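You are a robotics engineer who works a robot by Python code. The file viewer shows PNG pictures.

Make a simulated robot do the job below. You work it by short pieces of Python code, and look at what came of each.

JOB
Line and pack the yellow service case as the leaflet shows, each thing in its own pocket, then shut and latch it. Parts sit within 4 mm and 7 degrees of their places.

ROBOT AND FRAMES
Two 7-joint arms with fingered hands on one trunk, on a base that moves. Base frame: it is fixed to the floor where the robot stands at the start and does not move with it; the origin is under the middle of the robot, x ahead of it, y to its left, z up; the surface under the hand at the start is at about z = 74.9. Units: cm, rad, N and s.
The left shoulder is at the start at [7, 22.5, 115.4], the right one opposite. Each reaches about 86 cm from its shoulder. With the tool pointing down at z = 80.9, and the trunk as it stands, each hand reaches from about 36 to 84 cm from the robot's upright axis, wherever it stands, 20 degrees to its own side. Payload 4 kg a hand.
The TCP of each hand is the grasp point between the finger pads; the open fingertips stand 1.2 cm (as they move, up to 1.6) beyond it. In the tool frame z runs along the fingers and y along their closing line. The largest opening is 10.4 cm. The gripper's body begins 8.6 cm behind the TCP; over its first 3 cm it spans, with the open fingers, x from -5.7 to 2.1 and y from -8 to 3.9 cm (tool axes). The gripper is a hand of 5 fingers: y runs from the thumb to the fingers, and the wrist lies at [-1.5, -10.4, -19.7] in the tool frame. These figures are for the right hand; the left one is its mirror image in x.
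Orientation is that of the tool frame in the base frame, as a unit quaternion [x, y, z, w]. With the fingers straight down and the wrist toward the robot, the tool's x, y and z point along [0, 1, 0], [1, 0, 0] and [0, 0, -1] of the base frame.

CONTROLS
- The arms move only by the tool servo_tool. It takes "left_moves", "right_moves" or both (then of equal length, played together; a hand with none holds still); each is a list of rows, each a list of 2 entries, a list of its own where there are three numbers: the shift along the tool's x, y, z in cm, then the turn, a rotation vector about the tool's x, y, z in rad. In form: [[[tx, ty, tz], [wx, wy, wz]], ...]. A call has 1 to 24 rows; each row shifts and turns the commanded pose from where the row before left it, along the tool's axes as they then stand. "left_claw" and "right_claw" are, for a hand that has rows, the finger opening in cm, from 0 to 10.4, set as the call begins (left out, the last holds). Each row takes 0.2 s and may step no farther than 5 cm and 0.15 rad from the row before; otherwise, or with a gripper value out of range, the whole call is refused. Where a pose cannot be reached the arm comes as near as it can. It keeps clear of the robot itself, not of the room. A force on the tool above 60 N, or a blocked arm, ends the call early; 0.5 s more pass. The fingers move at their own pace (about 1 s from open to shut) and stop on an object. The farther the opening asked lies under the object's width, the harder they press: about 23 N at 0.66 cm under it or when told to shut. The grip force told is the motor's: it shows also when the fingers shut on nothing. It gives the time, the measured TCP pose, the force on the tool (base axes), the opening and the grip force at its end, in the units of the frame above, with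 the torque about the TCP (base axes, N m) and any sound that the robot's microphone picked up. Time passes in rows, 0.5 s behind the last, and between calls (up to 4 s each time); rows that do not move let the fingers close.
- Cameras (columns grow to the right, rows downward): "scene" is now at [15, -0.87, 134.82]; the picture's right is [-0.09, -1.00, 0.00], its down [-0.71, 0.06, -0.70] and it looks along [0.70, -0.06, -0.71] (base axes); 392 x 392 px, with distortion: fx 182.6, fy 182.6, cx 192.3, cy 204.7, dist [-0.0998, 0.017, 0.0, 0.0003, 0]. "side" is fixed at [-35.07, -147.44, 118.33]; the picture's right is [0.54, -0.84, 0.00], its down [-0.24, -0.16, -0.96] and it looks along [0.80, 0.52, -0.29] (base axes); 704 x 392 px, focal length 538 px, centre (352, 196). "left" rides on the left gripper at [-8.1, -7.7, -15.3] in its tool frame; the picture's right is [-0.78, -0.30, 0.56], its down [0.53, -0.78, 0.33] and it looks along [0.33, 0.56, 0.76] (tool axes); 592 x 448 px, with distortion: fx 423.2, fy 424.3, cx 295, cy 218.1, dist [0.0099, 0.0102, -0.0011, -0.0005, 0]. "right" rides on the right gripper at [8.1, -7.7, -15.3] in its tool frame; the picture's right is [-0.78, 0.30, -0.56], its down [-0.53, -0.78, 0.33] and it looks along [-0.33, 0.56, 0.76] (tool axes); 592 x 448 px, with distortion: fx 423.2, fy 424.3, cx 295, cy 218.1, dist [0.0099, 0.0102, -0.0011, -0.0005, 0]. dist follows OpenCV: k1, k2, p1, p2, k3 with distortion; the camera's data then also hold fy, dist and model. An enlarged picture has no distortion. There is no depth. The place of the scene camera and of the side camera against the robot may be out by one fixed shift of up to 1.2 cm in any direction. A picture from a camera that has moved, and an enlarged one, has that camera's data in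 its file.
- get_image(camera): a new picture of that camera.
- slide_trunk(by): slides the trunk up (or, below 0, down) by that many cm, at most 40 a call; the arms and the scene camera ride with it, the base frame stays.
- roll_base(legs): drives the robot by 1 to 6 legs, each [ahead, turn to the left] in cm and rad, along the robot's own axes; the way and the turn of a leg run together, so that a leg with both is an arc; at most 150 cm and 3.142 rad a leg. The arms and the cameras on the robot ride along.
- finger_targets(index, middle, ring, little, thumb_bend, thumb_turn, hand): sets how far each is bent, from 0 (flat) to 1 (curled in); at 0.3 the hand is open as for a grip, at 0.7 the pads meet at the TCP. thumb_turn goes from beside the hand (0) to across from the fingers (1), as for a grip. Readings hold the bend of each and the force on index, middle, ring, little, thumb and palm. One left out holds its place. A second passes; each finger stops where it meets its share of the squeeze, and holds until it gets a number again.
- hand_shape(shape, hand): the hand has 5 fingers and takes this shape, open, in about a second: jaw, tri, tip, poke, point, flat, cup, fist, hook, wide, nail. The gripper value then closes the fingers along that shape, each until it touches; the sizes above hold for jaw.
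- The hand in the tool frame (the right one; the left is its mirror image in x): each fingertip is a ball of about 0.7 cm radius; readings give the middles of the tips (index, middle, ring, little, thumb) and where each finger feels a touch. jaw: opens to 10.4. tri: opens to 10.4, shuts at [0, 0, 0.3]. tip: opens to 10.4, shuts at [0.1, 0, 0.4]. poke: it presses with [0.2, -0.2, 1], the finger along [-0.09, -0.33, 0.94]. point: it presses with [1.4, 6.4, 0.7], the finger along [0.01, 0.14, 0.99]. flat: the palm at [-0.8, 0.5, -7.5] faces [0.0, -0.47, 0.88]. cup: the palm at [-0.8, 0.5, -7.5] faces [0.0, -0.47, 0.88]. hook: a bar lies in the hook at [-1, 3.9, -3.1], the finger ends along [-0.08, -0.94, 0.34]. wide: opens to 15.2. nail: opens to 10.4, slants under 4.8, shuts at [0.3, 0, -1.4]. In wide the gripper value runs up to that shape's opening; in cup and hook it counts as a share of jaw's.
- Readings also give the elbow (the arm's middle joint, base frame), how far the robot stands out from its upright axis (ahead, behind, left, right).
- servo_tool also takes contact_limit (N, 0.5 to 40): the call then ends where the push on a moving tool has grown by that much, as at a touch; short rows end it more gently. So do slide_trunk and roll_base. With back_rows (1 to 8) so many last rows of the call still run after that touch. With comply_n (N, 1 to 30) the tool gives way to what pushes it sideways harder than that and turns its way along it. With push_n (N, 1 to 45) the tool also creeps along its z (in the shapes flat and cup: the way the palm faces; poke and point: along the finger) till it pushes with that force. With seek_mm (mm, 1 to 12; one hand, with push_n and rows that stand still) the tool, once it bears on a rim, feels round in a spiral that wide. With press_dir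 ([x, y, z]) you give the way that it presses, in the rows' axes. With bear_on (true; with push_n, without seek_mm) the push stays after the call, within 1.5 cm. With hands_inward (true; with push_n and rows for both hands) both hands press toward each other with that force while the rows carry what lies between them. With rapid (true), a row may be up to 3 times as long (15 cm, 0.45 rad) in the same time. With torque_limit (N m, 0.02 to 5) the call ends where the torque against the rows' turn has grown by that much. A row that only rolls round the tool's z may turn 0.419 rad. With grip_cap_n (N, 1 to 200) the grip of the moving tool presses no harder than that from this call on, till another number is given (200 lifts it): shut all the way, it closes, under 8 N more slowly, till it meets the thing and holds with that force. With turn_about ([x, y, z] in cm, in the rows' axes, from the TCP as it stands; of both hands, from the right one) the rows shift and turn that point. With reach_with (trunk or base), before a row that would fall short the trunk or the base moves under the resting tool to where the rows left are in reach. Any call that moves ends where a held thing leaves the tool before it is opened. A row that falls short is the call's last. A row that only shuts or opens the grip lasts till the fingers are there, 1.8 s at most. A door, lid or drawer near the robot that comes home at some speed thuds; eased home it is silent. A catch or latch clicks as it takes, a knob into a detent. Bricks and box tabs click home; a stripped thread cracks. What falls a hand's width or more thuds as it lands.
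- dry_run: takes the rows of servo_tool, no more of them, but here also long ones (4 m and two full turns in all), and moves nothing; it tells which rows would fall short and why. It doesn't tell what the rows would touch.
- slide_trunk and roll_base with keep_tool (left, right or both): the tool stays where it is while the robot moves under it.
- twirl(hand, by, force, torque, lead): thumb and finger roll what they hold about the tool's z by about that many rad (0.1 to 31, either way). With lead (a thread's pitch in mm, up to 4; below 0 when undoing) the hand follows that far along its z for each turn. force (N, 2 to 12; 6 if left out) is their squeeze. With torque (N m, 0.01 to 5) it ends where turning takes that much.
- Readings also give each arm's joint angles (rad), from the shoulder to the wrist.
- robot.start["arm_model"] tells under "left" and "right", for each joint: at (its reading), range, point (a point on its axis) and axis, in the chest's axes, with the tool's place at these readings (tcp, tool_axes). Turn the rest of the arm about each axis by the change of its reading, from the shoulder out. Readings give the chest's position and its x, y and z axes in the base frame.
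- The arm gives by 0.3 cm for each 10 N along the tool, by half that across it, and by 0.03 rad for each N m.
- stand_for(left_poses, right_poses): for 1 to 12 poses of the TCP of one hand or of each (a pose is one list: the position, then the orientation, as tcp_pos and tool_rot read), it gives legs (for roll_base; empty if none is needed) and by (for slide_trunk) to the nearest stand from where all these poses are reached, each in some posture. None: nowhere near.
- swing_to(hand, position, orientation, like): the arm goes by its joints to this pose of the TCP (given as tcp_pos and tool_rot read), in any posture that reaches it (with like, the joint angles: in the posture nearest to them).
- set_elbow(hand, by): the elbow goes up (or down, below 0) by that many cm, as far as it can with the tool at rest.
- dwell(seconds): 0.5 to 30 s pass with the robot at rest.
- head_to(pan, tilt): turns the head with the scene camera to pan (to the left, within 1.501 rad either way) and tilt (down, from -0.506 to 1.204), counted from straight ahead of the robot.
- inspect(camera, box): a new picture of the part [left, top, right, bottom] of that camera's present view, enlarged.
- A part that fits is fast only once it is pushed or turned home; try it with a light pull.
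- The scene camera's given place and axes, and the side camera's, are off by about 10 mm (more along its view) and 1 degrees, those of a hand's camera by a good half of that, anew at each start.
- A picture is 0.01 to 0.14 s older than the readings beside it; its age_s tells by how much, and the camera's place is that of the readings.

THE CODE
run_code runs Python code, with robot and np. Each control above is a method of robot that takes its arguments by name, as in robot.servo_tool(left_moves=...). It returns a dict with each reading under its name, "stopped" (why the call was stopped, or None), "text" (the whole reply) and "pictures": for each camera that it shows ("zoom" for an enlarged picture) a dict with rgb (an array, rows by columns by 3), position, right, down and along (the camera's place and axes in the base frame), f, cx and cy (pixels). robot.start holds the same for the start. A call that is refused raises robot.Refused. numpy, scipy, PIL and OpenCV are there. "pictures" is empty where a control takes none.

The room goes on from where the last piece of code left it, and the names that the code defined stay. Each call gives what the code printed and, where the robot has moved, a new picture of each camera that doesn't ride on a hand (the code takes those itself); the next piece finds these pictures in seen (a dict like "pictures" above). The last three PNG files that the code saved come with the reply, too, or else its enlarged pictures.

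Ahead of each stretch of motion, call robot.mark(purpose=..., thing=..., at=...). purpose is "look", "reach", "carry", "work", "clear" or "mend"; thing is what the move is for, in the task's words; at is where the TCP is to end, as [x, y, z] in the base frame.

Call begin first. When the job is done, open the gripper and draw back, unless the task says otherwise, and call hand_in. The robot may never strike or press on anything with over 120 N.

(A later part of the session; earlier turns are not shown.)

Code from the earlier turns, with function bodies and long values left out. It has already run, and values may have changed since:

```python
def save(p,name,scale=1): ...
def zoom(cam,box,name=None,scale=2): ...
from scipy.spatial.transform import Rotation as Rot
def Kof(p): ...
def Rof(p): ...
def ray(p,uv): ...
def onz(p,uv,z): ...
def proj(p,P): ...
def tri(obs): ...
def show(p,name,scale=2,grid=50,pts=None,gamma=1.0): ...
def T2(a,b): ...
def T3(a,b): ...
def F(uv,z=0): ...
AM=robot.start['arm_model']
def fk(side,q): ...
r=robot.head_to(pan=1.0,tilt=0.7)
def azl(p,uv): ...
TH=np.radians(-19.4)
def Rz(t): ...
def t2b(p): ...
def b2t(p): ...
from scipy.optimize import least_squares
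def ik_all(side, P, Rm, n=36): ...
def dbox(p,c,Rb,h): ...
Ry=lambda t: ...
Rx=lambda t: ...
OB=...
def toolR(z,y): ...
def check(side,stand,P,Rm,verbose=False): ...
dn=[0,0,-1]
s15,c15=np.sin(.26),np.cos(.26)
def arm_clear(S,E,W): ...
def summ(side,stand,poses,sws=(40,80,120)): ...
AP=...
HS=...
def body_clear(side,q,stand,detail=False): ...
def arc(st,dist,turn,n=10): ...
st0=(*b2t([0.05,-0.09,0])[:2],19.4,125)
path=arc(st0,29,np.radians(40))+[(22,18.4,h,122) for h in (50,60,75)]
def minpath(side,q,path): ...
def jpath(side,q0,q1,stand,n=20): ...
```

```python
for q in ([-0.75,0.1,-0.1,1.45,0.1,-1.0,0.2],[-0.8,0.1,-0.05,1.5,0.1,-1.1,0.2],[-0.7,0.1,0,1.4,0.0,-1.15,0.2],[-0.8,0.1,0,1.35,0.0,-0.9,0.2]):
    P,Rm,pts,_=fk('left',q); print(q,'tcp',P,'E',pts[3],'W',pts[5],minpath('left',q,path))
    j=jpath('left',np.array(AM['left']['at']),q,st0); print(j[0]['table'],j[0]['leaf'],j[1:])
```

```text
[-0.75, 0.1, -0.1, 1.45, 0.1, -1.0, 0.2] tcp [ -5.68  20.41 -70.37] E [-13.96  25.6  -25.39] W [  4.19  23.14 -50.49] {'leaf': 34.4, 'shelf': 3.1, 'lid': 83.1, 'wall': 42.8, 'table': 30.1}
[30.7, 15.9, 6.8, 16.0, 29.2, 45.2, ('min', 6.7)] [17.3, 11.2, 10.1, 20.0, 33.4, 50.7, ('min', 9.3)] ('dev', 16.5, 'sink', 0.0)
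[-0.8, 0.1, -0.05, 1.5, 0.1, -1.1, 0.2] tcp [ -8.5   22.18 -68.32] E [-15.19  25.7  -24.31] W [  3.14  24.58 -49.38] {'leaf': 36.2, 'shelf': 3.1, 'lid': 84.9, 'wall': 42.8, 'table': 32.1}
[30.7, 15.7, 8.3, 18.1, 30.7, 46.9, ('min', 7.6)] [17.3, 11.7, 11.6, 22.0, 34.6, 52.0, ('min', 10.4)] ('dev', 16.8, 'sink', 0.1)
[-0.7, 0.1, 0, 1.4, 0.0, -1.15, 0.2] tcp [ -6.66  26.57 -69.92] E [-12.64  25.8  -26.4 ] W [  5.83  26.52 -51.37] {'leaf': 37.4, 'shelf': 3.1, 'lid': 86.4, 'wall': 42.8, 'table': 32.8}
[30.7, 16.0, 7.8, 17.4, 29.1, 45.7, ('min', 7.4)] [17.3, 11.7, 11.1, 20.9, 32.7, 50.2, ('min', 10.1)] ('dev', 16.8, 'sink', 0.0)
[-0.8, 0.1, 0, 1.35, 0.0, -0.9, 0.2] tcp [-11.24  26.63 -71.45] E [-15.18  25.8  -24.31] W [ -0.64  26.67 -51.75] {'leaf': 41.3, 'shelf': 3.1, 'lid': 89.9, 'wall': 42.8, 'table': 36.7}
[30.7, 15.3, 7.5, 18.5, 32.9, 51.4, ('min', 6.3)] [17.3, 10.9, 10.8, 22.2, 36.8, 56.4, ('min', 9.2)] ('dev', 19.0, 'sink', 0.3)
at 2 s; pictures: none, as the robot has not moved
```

```python
L=dict(r=r)
def rd(r,side='right',extra=True):
    L['r']=r
    P=np.array(r[side+'_tcp_pos'])
    print('t',r['time_s'],'stop',r['stopped'],'| tcp',P,'tbl',b2t(P),'F',r[side+'_contact_force'],'T',r[side+'_ft_torque'],'w',r[side+'_gripper_width'],'gf',r[side+'_finger_force'])
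    if extra: print('   q',r[side+'_joint angles'],'elb',b2t(r[side+'_elbow']),'chest',r['chest position'],'ff',r[side+'_finger forces'], 'clear',clear_now(side))
    for k in r:
        if 'sound' in k or 'heard' in k or 'touch' in k: print('  ',k,r[k])
    return r
def stand_now():
    r=L['r'];C=b2t(r['chest position']);ax=np.array(r['chest axes'])[0]
    return (C[0],C[1],np.degrees(np.arctan2(ax[1],ax[0])-TH),C[2])
def clear_now(side):
    c=body_clear(side,L['r'][side+'_joint angles'],stand_now(),True); return {k:v for k,v in c.items() if min(v)<10}
def q2pose(side,q):
    r=L['r'];Rc=np.array(r['chest axes']).T;P,Rm,_,_=fk(side,q)
    return np.array(r['chest position'])+Rc@P,Rc@Rm
qL=[-0.75,0.1,-0.1,1.45,0.1,-1.0,0.2]
robot.mark(purpose='reach',thing='foam stack (raise trunk to clear the leaflet)',at=[46.1,-26.4,110.8])
r=rd(robot.slide_trunk(by=11),'left')
P,Rm=q2pose('left',qL)
robot.mark(purpose='clear',thing='left arm away from shelf and leaflet',at=P.tolist())
r=rd(robot.swing_to(hand='left',position=P.tolist(),orientation=Rot.from_matrix(Rm).as_quat().tolist(),like=qL),'left')
print(r['text'])
robot.mark(purpose='look',thing='leaflet',at=[46.1,-26.4,110.8])
r=rd(robot.head_to(pan=0.25,tilt=0.8))
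S2=robot.get_image(camera='scene')['pictures']['scene']; show(S2,'a.png',2.5,gamma=0.8)
```

```text
t 3.6 stop None | tcp [ 52.36  23.11 108.16] tbl [ 41.71  39.19 108.16] F [0.3, 0.8, -0.1] T [0.01, 0.02, 0.01] w 10.38 gf 0.1
   q [0.634, 0.396, -0.188, 2.117, 0.426, -1.99, 0.391] elb [ 13.75  41.88 102.82] chest [-0.02, -0.03, 126.29] ff [0.0, 0.1, 0.0, 0.1, 0.0, 0.1] clear {'shelf': (1.3, 20.4)}
t 6.9 stop None | tcp [-5.64 20.46 56.  ] tbl [-12.12  17.42  56.  ] F [-0.6, -0.5, -0.3] T [0.04, 0.04, 0.01] w 10.38 gf 0.1
   q [-0.749, 0.106, -0.106, 1.443, 0.105, -0.99, 0.208] elb [-21.71  19.84 100.88] chest [0.13, 0.07, 126.46] ff [0.0, 0.0, 0.1, 0.0, 0.1, 0.1] clear {}
time_s: 6.9
left_tcp_pos: [-5.64, 20.46, 56.0]
left_tool_rot: [0.586, 0.667, -0.345, -0.303]
left_contact_force: [-0.6, -0.5, -0.3]
left_ft_torque: [0.04, 0.04, 0.01]
left_gripper_width: 10.38
left_finger_force: 0.1
left_shape: jaw
left_bend: [0.3, 0.3, 0.3, 0.3, 0.3, 0.97]
left_finger forces: [0.0, 0.0, 0.1, 0.0, 0.1, 0.1]
left_fingertips: [[-0.61, 5.78, 0.35], [1.1, 5.94, 0.4], [2.79, 6.03, 0.0], [4.32, 5.71, -1.84], [-0.03, -5.88, 0.15]]
left_joint angles: [-0.749, 0.106, -0.106, 1.443, 0.105, -0.99, 0.208]
left_elbow: [-13.89, 25.93, 100.88]
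right_tcp_pos: [46.13, -26.29, 110.89]
right_tool_rot: [0.707, 0.707, -0.001, 0.0]
right_contact_force: [0.4, -0.3, 0.4]
right_ft_torque: [-0.01, 0.03, 0.0]
right_gripper_width: 10.37
right_finger_force: 0.0
right_shape: jaw
right_bend: [0.3, 0.3, 0.3, 0.3, 0.3, 0.97]
right_finger forces: [0.1, 0.0, 0.0, 0.0, 0.0, 0.1]
right_fingertips: [[0.58, 5.79, 0.24], [-1.07, 5.91, 0.44], [-2.77, 5.91, 0.06], [-4.33, 5.68, -1.92], [-0.02, -5.9, 0.15]]
right_joint angles: [0.871, 1.098, -0.599, 2.314, -2.135, 1.648, -2.224]
right_elbow: [20.45, -51.38, 117.69]
trunk travel left (down, up): [-75.9, 18.1]
robot x, y, heading: [-0.29, 0.33, 0.001]
stands out: [53.7, 27.0, 31.2, 59.2]
chest position: [0.13, 0.07, 126.46]
chest axes: [[1.0, 0.0, -0.0001], [0.0, 1.0, 0.0001], [0.0001, -0.0001, 1.0]]
head pan, tilt: [0.998, 0.7]
t 8.4 stop None | tcp [ 46.13 -26.29 110.9 ] tbl [ 52.24  -9.47 110.9 ] F [0.5, 0.5, 0.5] T [0.01, 0.01, 0.01] w 10.37 gf 0.1
   q [0.871, 1.098, -0.599, 2.314, -2.135, 1.648, -2.224] elb [ 36.36 -41.67 117.69] chest [0.13, 0.07, 126.46] ff [0.0, 0.1, 0.0, 0.1, 0.0, 0.1] clear {}
at 8 s; pictures: scene, side, a.png
```

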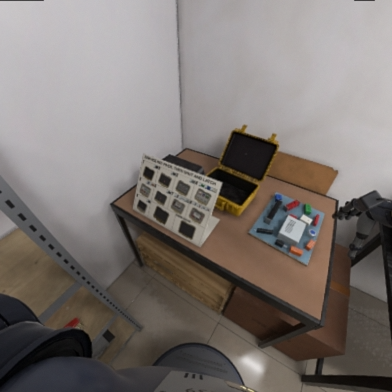

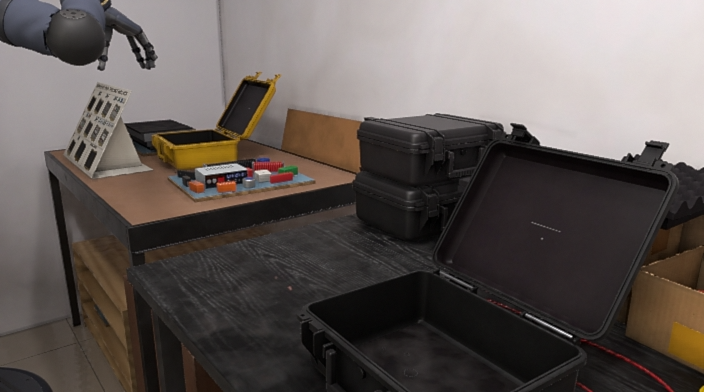

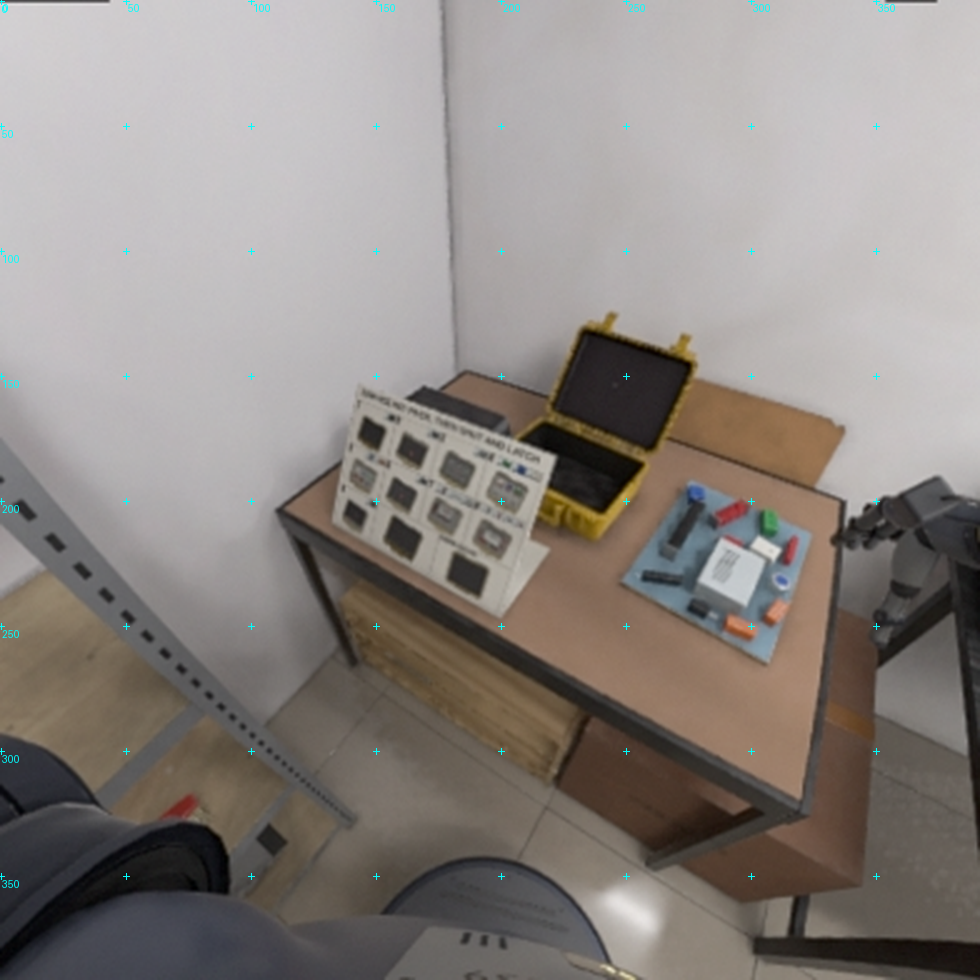

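```python
zoom('scene',[128,150,193,215],'a.png',2.6)
zoom('scene',[160,145,225,210],'b.png',2.6)
zp=zoom('scene',[110,260,270,370]); show(zp,'c.png',2.5,gamma=0.7)
ZS2={k:zoom('scene',b) for k,b in dict(mat=[245,185,330,270],case=[200,120,290,220],stack=[160,145,225,210],leaf=[128,150,228,250]).items()}
```

```text
at 8 s; pictures: a.png, b.png, c.png
```

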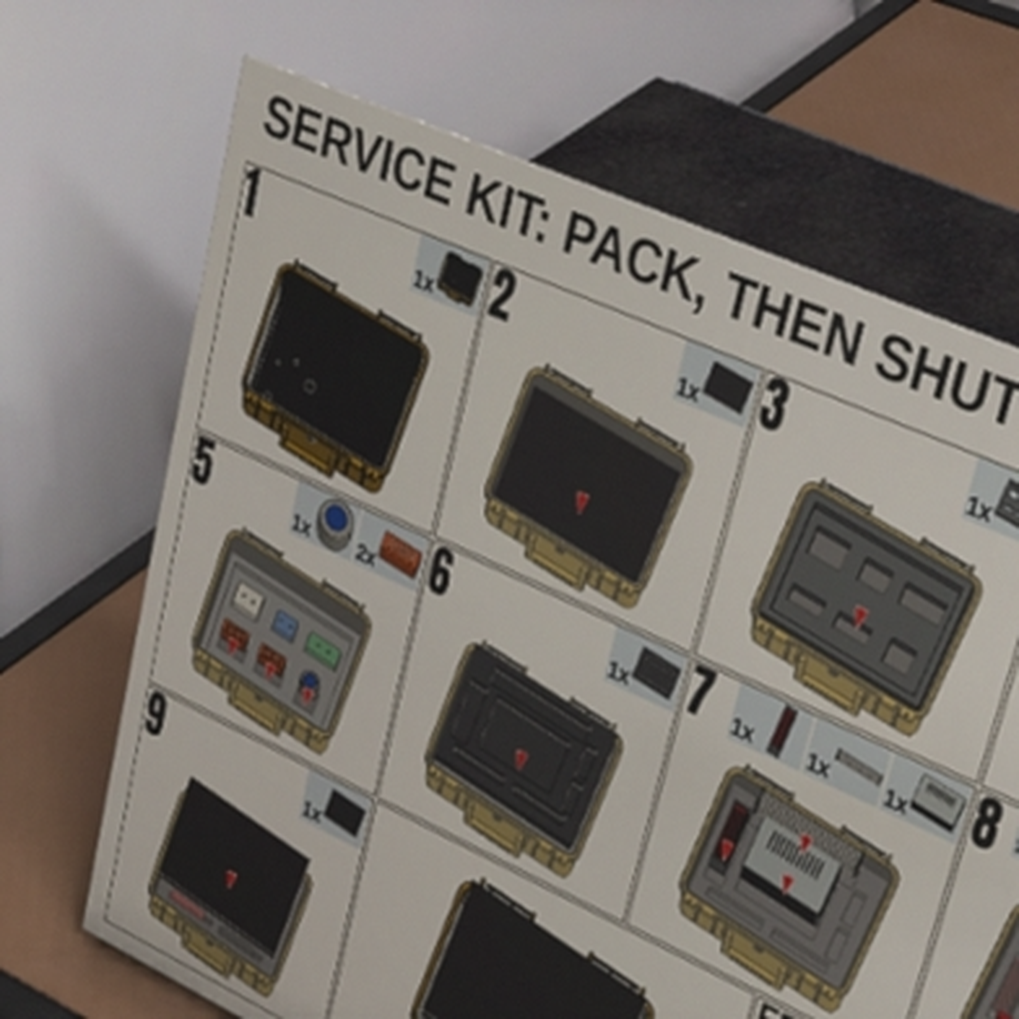

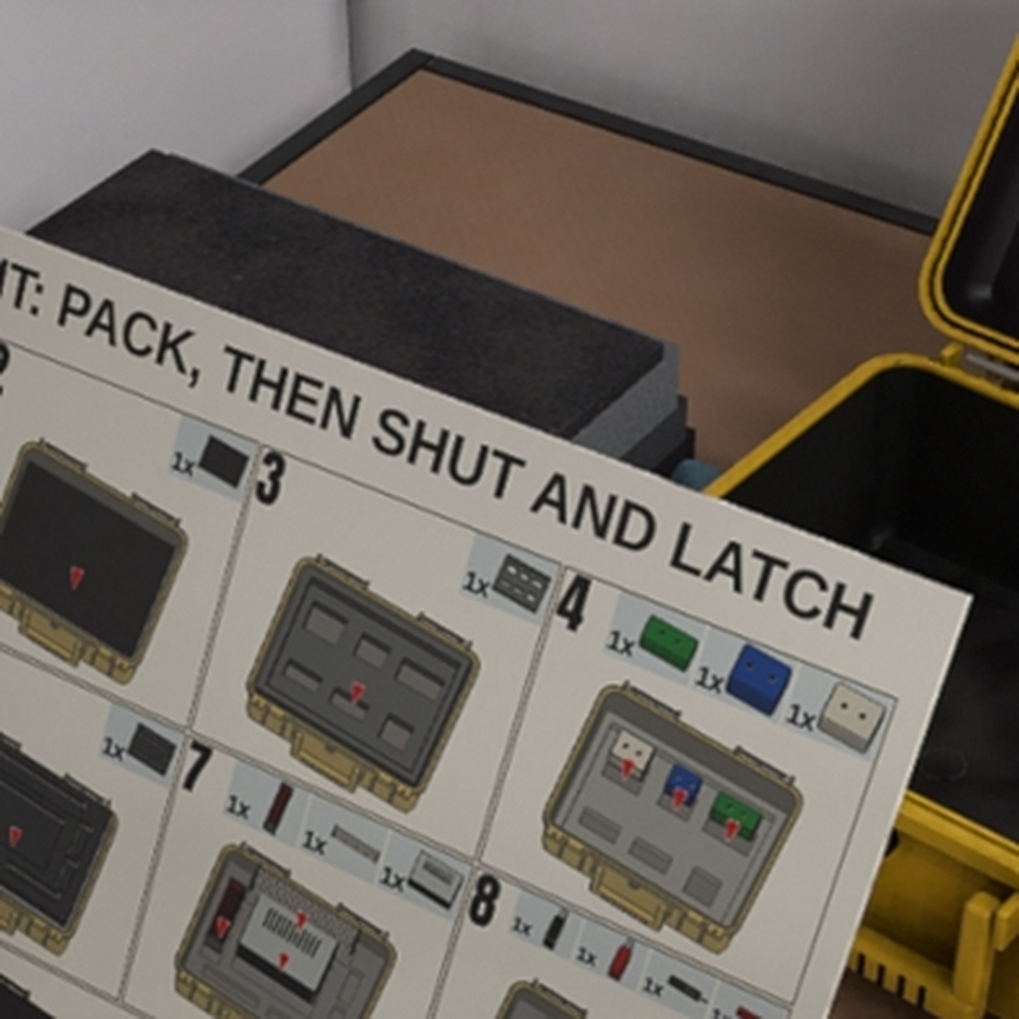

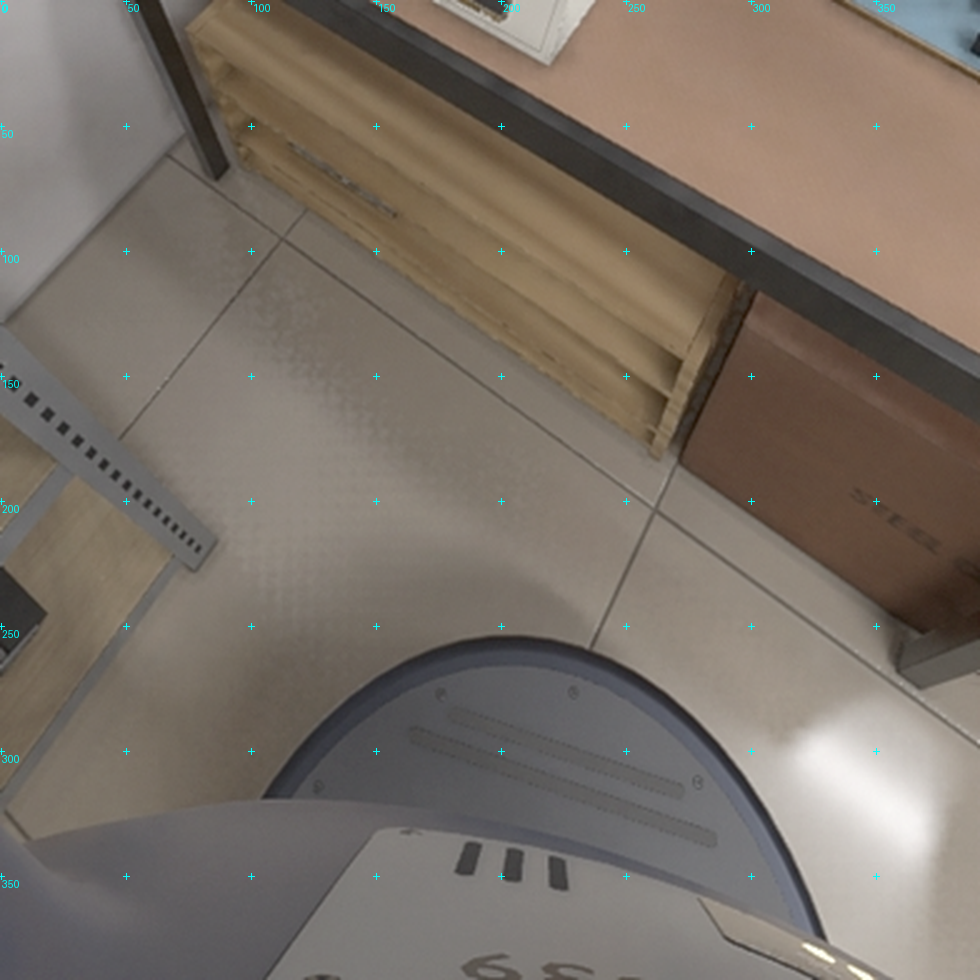

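```python
G=lambda uv,z=0: onz(zp,(uv[0]/2.5,uv[1]/2.5),z)
for n,uv in dict(postA=(217,541),postB=(197,572),crateR=(655,458),crateL=(243,167),box=(680,462),legL=(217,181),legR=(920,688)).items(): print(n,G(uv),b2t(G(uv)))
for z in (15,20,25,30):
    pts=np.array([G(uv,z)[:2] for uv in [(262,798),(330,722),(420,655),(510,635),(600,652),(690,715),(770,820),(825,935)]])
    f=least_squares(lambda c:np.linalg.norm(pts-c[:2],axis=1)-c[2],[0,0,27]); print(z,f.x)
for uv in [(0,437),(0,520),(200,665),(200,705)]:
    o,d,s=azl(S2,(uv[0]/2.5,uv[1]/2.5)); print(uv,o,np.degrees(np.arctan2(d[1],d[0])),s, 'at y=41.5 x=',o[0]+d[0]/d[1]*(41.5-o[1]))
print('leaflet top L',b2t(onz(S2,(360/2.5,384/2.5),101)),'R',b2t(onz(S2,(557/2.5,456/2.5),101)))
print('table FL',b2t(onz(S2,(277/2.5,511/2.5),74.9)),'FR',b2t(onz(S2,(808/2.5,817/2.5),74.9)),'BL',b2t(onz(S2,(467/2.5,371/2.5),74.9)))
zz=ZS2['stack'];print([b2t(onz(zz,(u/2.6,v/2.6),83.4)) for u,v in [(153,150),(663,341)]])
zd3=zoom('side',[55,70,175,190]); show(zd3,'a.png',2)
```

```text
postA [28.27 41.37  0.  ] [12.92 48.42  0.  ]
postB [24.93 42.33  0.  ] [ 9.45 48.21  0.  ]
crateR [49.68 -8.06  0.  ] [49.54  8.9   0.  ]
crateL [72.44 58.12  0.  ] [49.02 78.88  0.  ]
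box [ 50.02 -11.16   0.  ] [50.88  6.09  0.  ]
legL [69.43 60.97  0.  ] [45.24 80.57  0.  ]
legR [ 34.98 -39.56   0.  ] [ 46.13 -25.7    0.  ]
15 [-0.62 -2.07 28.37]
20 [-0.04 -1.9  27.28]
25 [ 0.54 -1.73 26.2 ]
30 [ 1.13 -1.56 25.11]
(0, 437) [14.64  2.43] 69.22117274335618 -0.40885505112609893 at y=41.5 x= 29.464782065705016
(0, 520) [14.64  2.43] 74.2069690026071 -0.5374091221128239 at y=41.5 x= 25.690563108591864
(200, 665) [14.64  2.43] 69.88234987448942 -1.2292314033407012 at y=41.5 x= 28.951238607127905
(200, 705) [14.64  2.43] 74.38986052841133 -1.3706977809172456 at y=41.5 x= 25.555993472922868
leaflet top L [ 64.69  69.29 101.  ] R [ 65.77  28.   101.  ]
table FL [45.45 82.84 74.9 ] FR [ 46.17 -25.38  74.9 ] BL [118.85  82.73  74.9 ]
[array([93.55, 78.63, 83.4 ]), array([93.41, 53.36, 83.4 ])]
at 8 s; pictures: a.png
```

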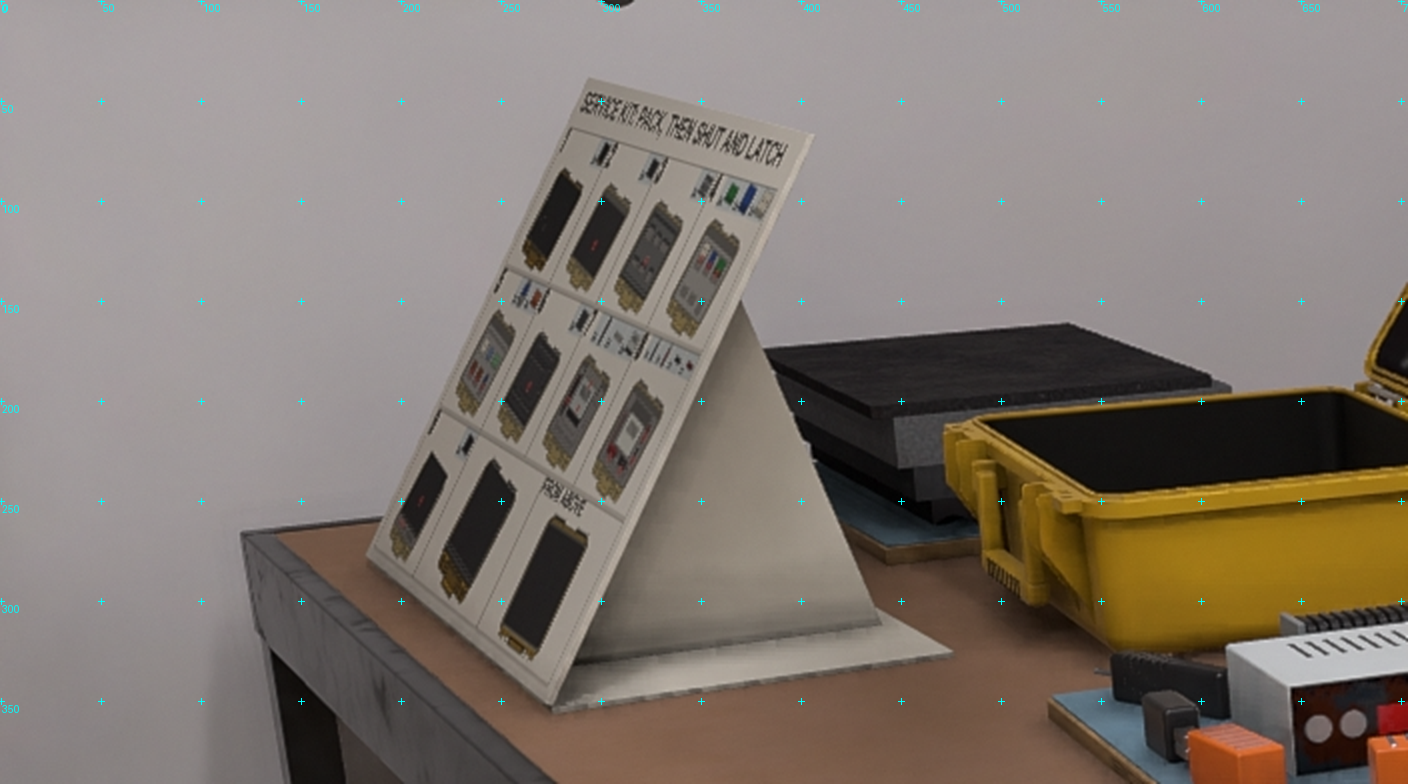

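```python
DB={}
def shot(key,cam='right',box=None,name=None,scale=None,gamma=1.0,grid=50):
    if box is None: p=robot.get_image(camera=cam)['pictures'][cam]
    else: p=robot.inspect(camera=cam,box=[int(b) for b in box])['pictures']['zoom']
    p=dict(p); p['cam']=cam; p['tcp']=np.array(L['r']['right_tcp_pos']); p['rot']=np.array(L['r']['right_tool_rot']); p['rd']={k:v for k,v in L['r'].items() if k not in('pictures','text')}
    DB[key]=p
    if name: show(p,name,scale or (2.5 if cam=='scene' else 2),gamma=gamma,grid=grid)
    return p
shot('r0',name='a.png')
p=DB['r0'];print({k:v for k,v in p.items() if k not in('rgb','rd')})
print(repr(p['right'][0]),repr(p['position'][0]),repr(L['r']['right_tool_rot']))
print(proj(p,[[69.5,-11,75.7],[58,-36.45,75.7],[91.8,-51.7,75.7],[103,-26,75.7]]))
```

```text
{'position': array([ 38.4 , -18.27, 125.99]), 'right': array([ 0.3 , -0.78,  0.56]), 'down': array([-0.78, -0.54, -0.33]), 'along': array([ 0.56, -0.33, -0.76]), 'f': 423.2, 'cx': 295.0, 'cy': 218.1, 'fy': 424.3, 'dist': array([ 0.01,  0.01, -0.  , -0.  ,  0.  ]), 'model': 'radial', 'age_s': 0.05, 'cam': 'right', 'tcp': array([ 46.13, -26.29, 110.9 ]), 'rot': array([ 0.71,  0.71, -0.  ,  0.  ])}
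0.2976 38.4 [0.707, 0.707, -0.001, 0.0]
[[100.73 127.16]
 [233.94 304.18]
 [369.57 181.17]
 [280.09  55.52]]
at 8 s; pictures: a.png
```

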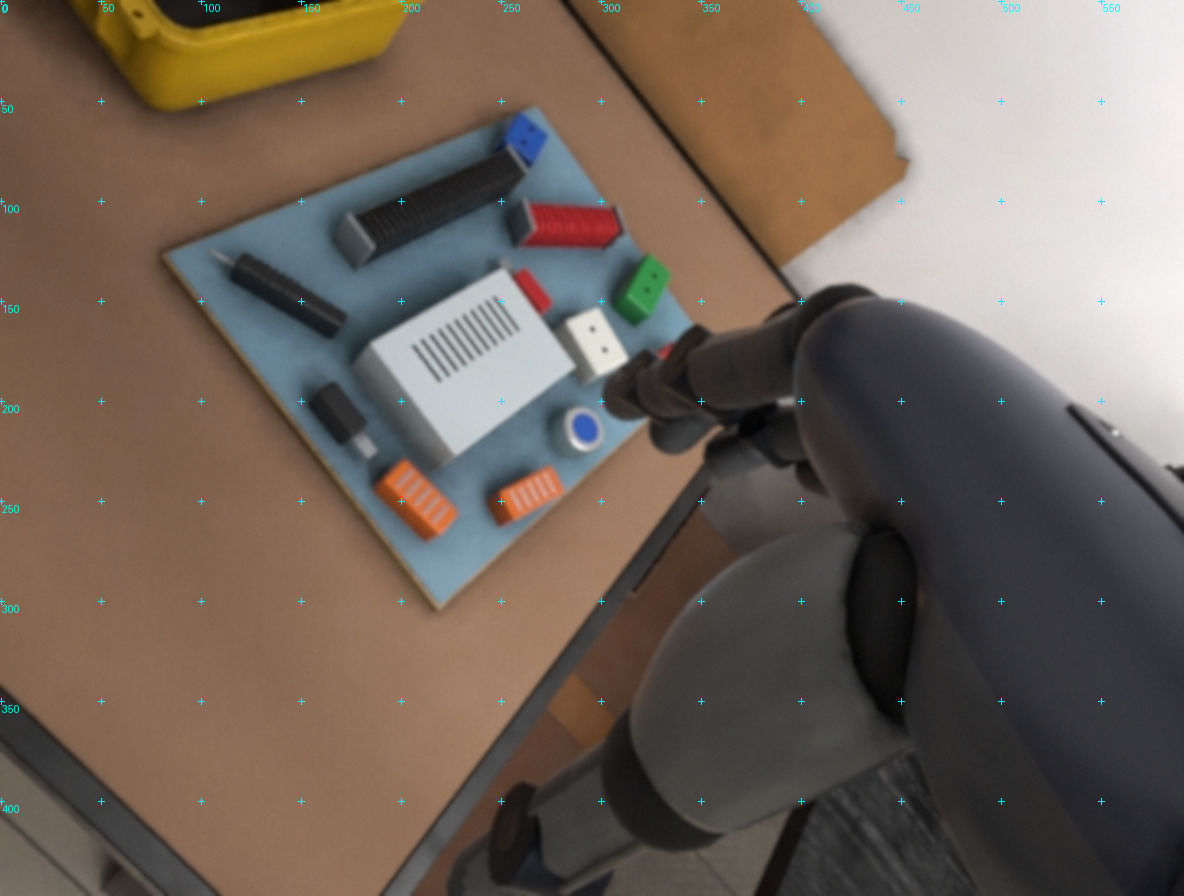

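```python
shot('r0a',box=[70,100,240,230],name='a.png')
shot('r0b',box=[200,40,370,200],name='b.png')
shot('r0c',box=[160,180,330,310],name='c.png')
shot('r0d',box=[10,0,180,130])
shot('d0a','side',[110,65,290,180]);shot('d0b','side',[160,145,325,210])
```

```text
at 8 s; pictures: a.png, b.png, c.png
```

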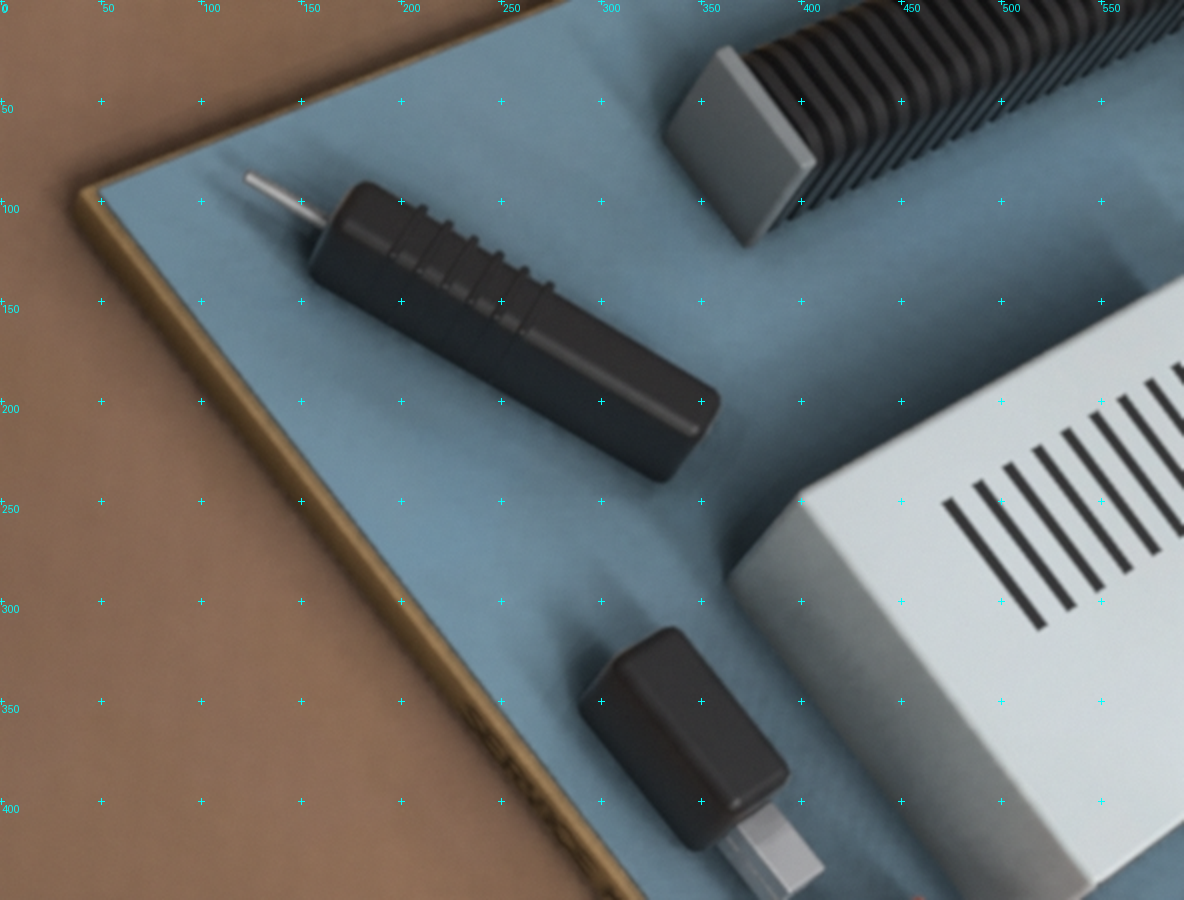

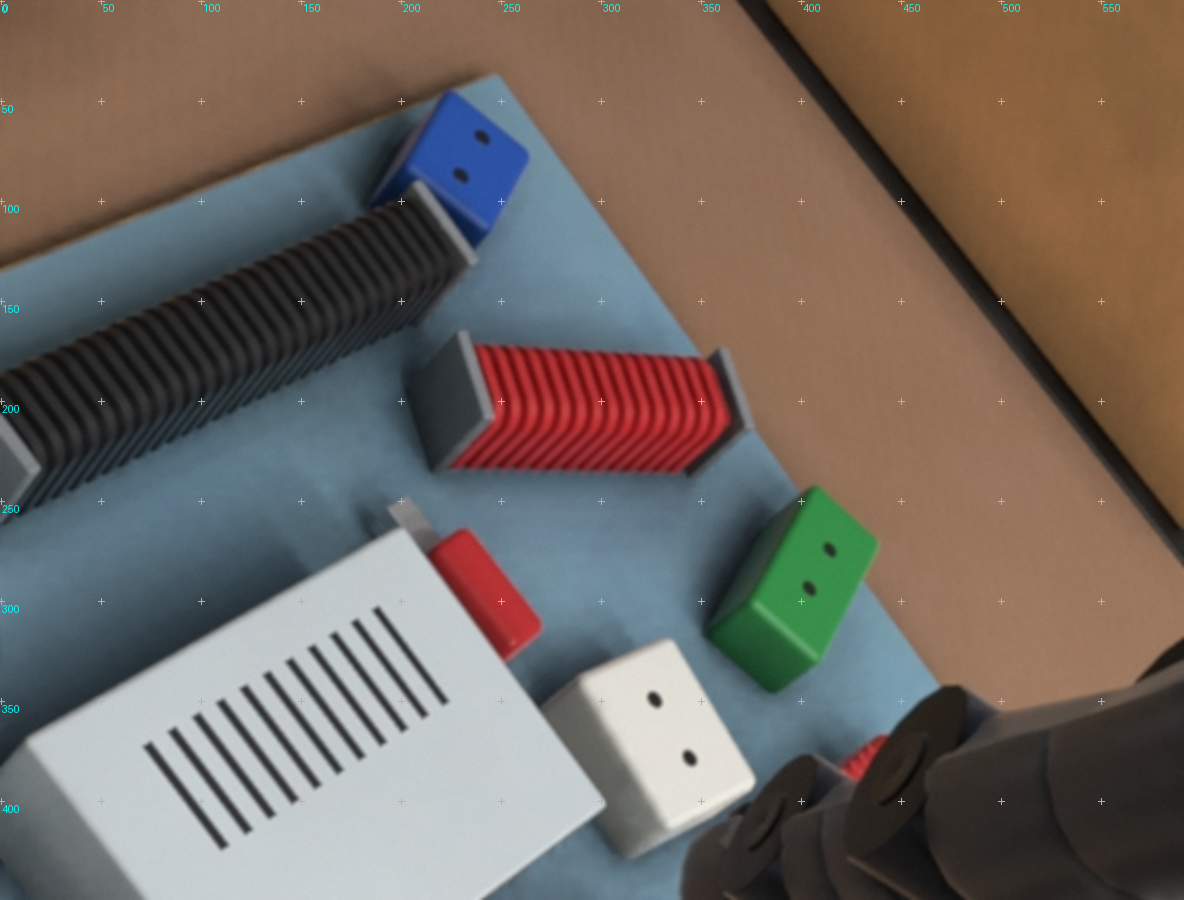

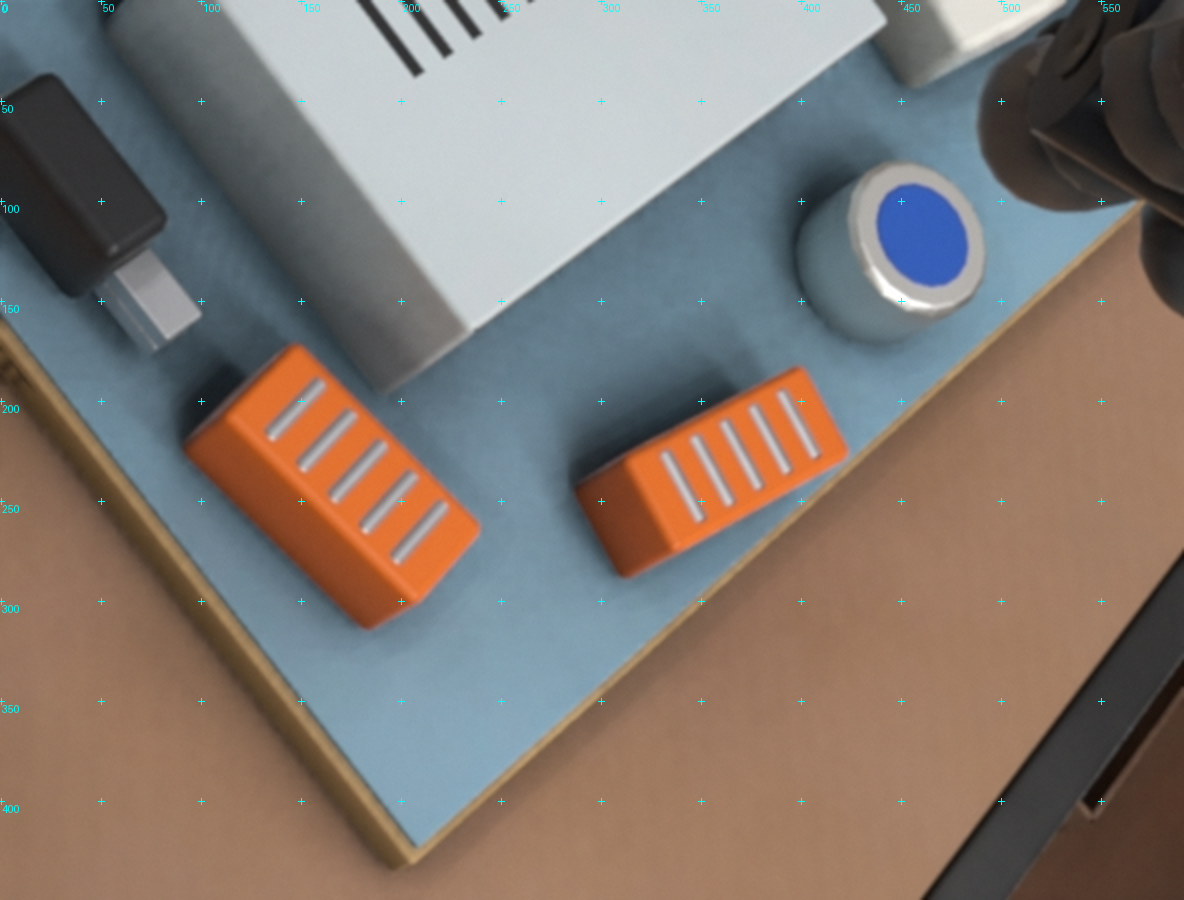

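```python
p=DB['r0']
print([b2t(onz(p,(u/2,v/2),74.9)) for u,v in [(0,688),(218,895)]],[b2t(onz(S2,(u/2.5,v/2.5),74.9)) for u,v in [(798,800),(290,512)]])
print('mat FL',b2t(onz(p,(165/2,255/2),75.8)),b2t(onz(S2,(622/2.5,579/2.5),75.8)))
x0=b2t([-0.29,0.33,0]); h0=19.4+np.degrees(0.001)
tg=np.array([20.0,19.3]); ch=tg-x0[:2]; turn=2*(np.arctan2(ch[1],ch[0])-np.radians(h0)); dist=np.linalg.norm(ch)/np.sinc(turn/2/np.pi)
print(dist,turn,h0+np.degrees(turn))
pth=arc((x0[0],x0[1],h0,126.4),dist,turn)
print(minpath('left',L['r']['left_joint angles'],pth),minpath('right',L['r']['right_joint angles'],pth))
robot.mark(purpose='reach',thing='foam stack',at=t2b([62.5,51,110.9]).tolist())
r=rd(robot.roll_base(legs=[[dist*0.55,turn*0.55]])); print(r['robot x, y, heading'],stand_now(),pth[5],pth[6])
shot('r1',name='a.png',gamma=0.8)
shot('s3','scene',name='b.png',gamma=0.8)
```

```text
[array([46.33, -1.04, 74.9 ]), array([ 46.63, -15.82,  74.9 ])] [array([ 47.72, -23.69,  74.9 ]), array([46.89, 80.11, 74.9 ])]
mat FL [67.28 13.61 75.8 ] [69.51 12.74 75.8 ]
28.732931700125356 0.8258535446302265 66.77521838274404
{'leaf': 38.6, 'shelf': 6.7, 'lid': 87.1, 'wall': 46.4, 'table': 35.0} {'leaf': 8.0, 'shelf': 36.4, 'lid': 32.5, 'wall': 30.1, 'table': 34.5}
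t 10.8 stop None | tcp [ 68.01   1.34 110.86] tbl [ 63.7   23.85 110.86] F [-0.4, -0.5, -0.1] T [-0.01, -0.01, 0.07] w 10.37 gf 0.1
   q [0.871, 1.1, -0.599, 2.314, -2.135, 1.648, -2.224] elb [ 64.14 -11.93 117.44] chest [15.01, 3.57, 126.41] ff [0.0, 0.0, 0.0, 0.1, 0.1, 0.1] clear {'leaf': (28.9, 8.2)}
[14.86, 3.54, 0.483] (12.971956854968669, 8.353043478447322, 46.66458919684323, 126.41) (11.807089650084986, 7.622864295366978, 43.11625708112856, 126.4) (13.821073255664661, 9.671032368402594, 47.848049341451656, 126.4)
at 11 s; pictures: scene, side, a.png, b.png
```

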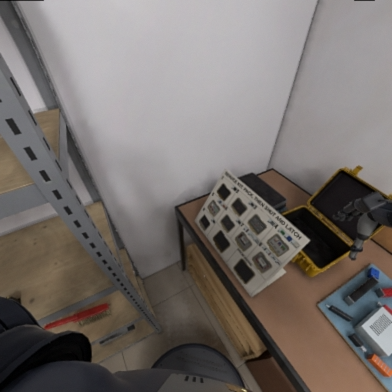

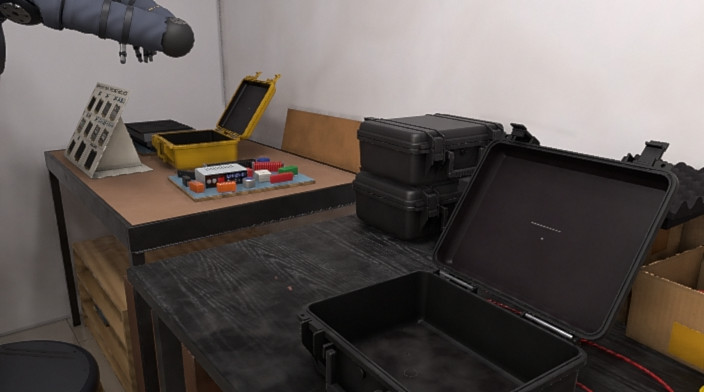

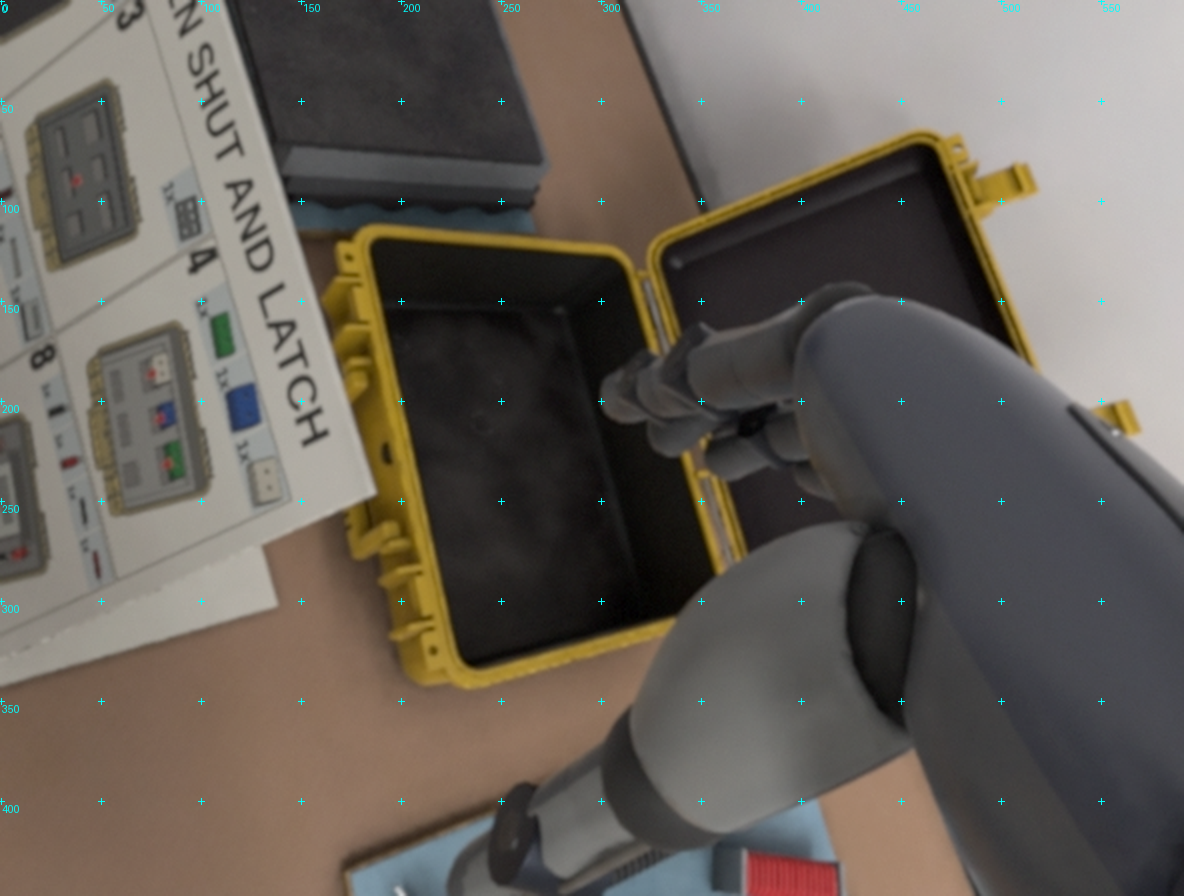

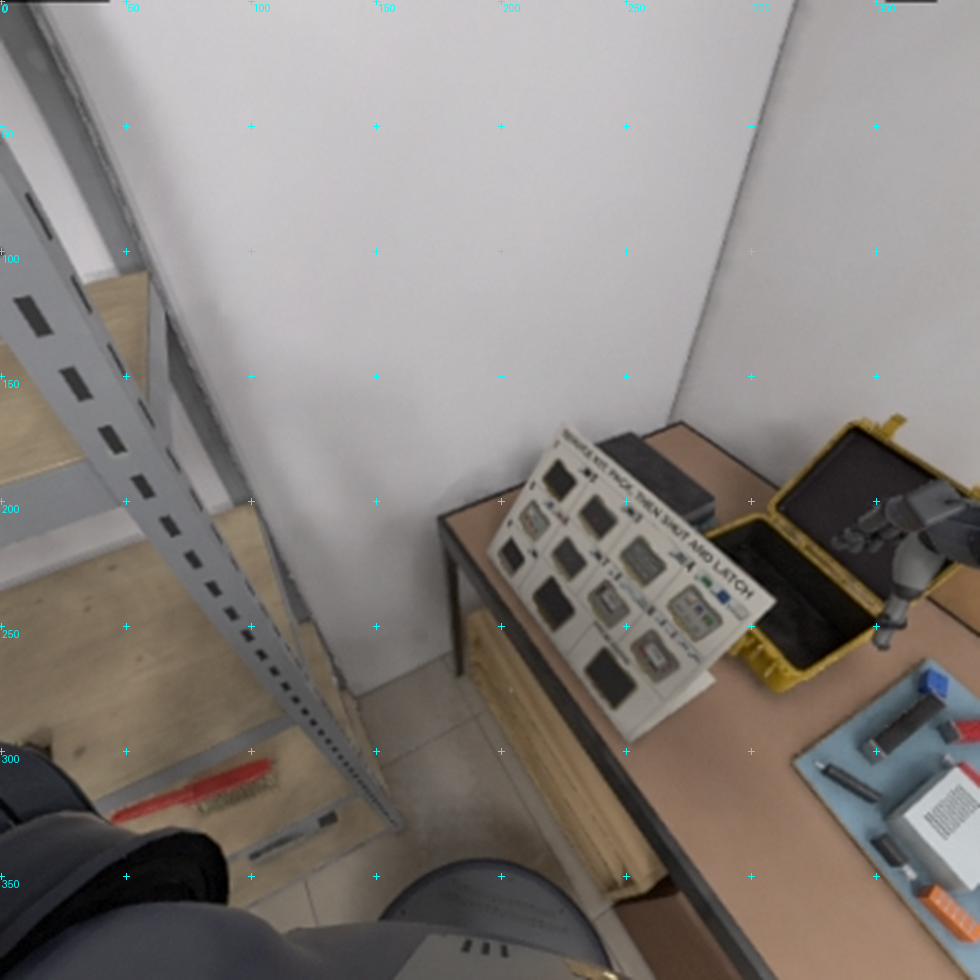

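```python
shot('r1a',box=[130,60,330,210],name='a.png',gamma=0.6)
shot('r1b',box=[160,220,360,370],name='b.png',gamma=0.6)
shot('r1c',box=[300,40,530,210])
shot('r1d',box=[160,360,430,447])
shot('r1e',box=[0,140,200,350])
shot('s3a','scene',[140,280,280,392],name='c.png',gamma=0.6)
shot('s3b','scene',[270,160,391,290]);shot('s3c','scene',[310,255,391,391])
```

```text
at 11 s; pictures: a.png, b.png, c.png
```

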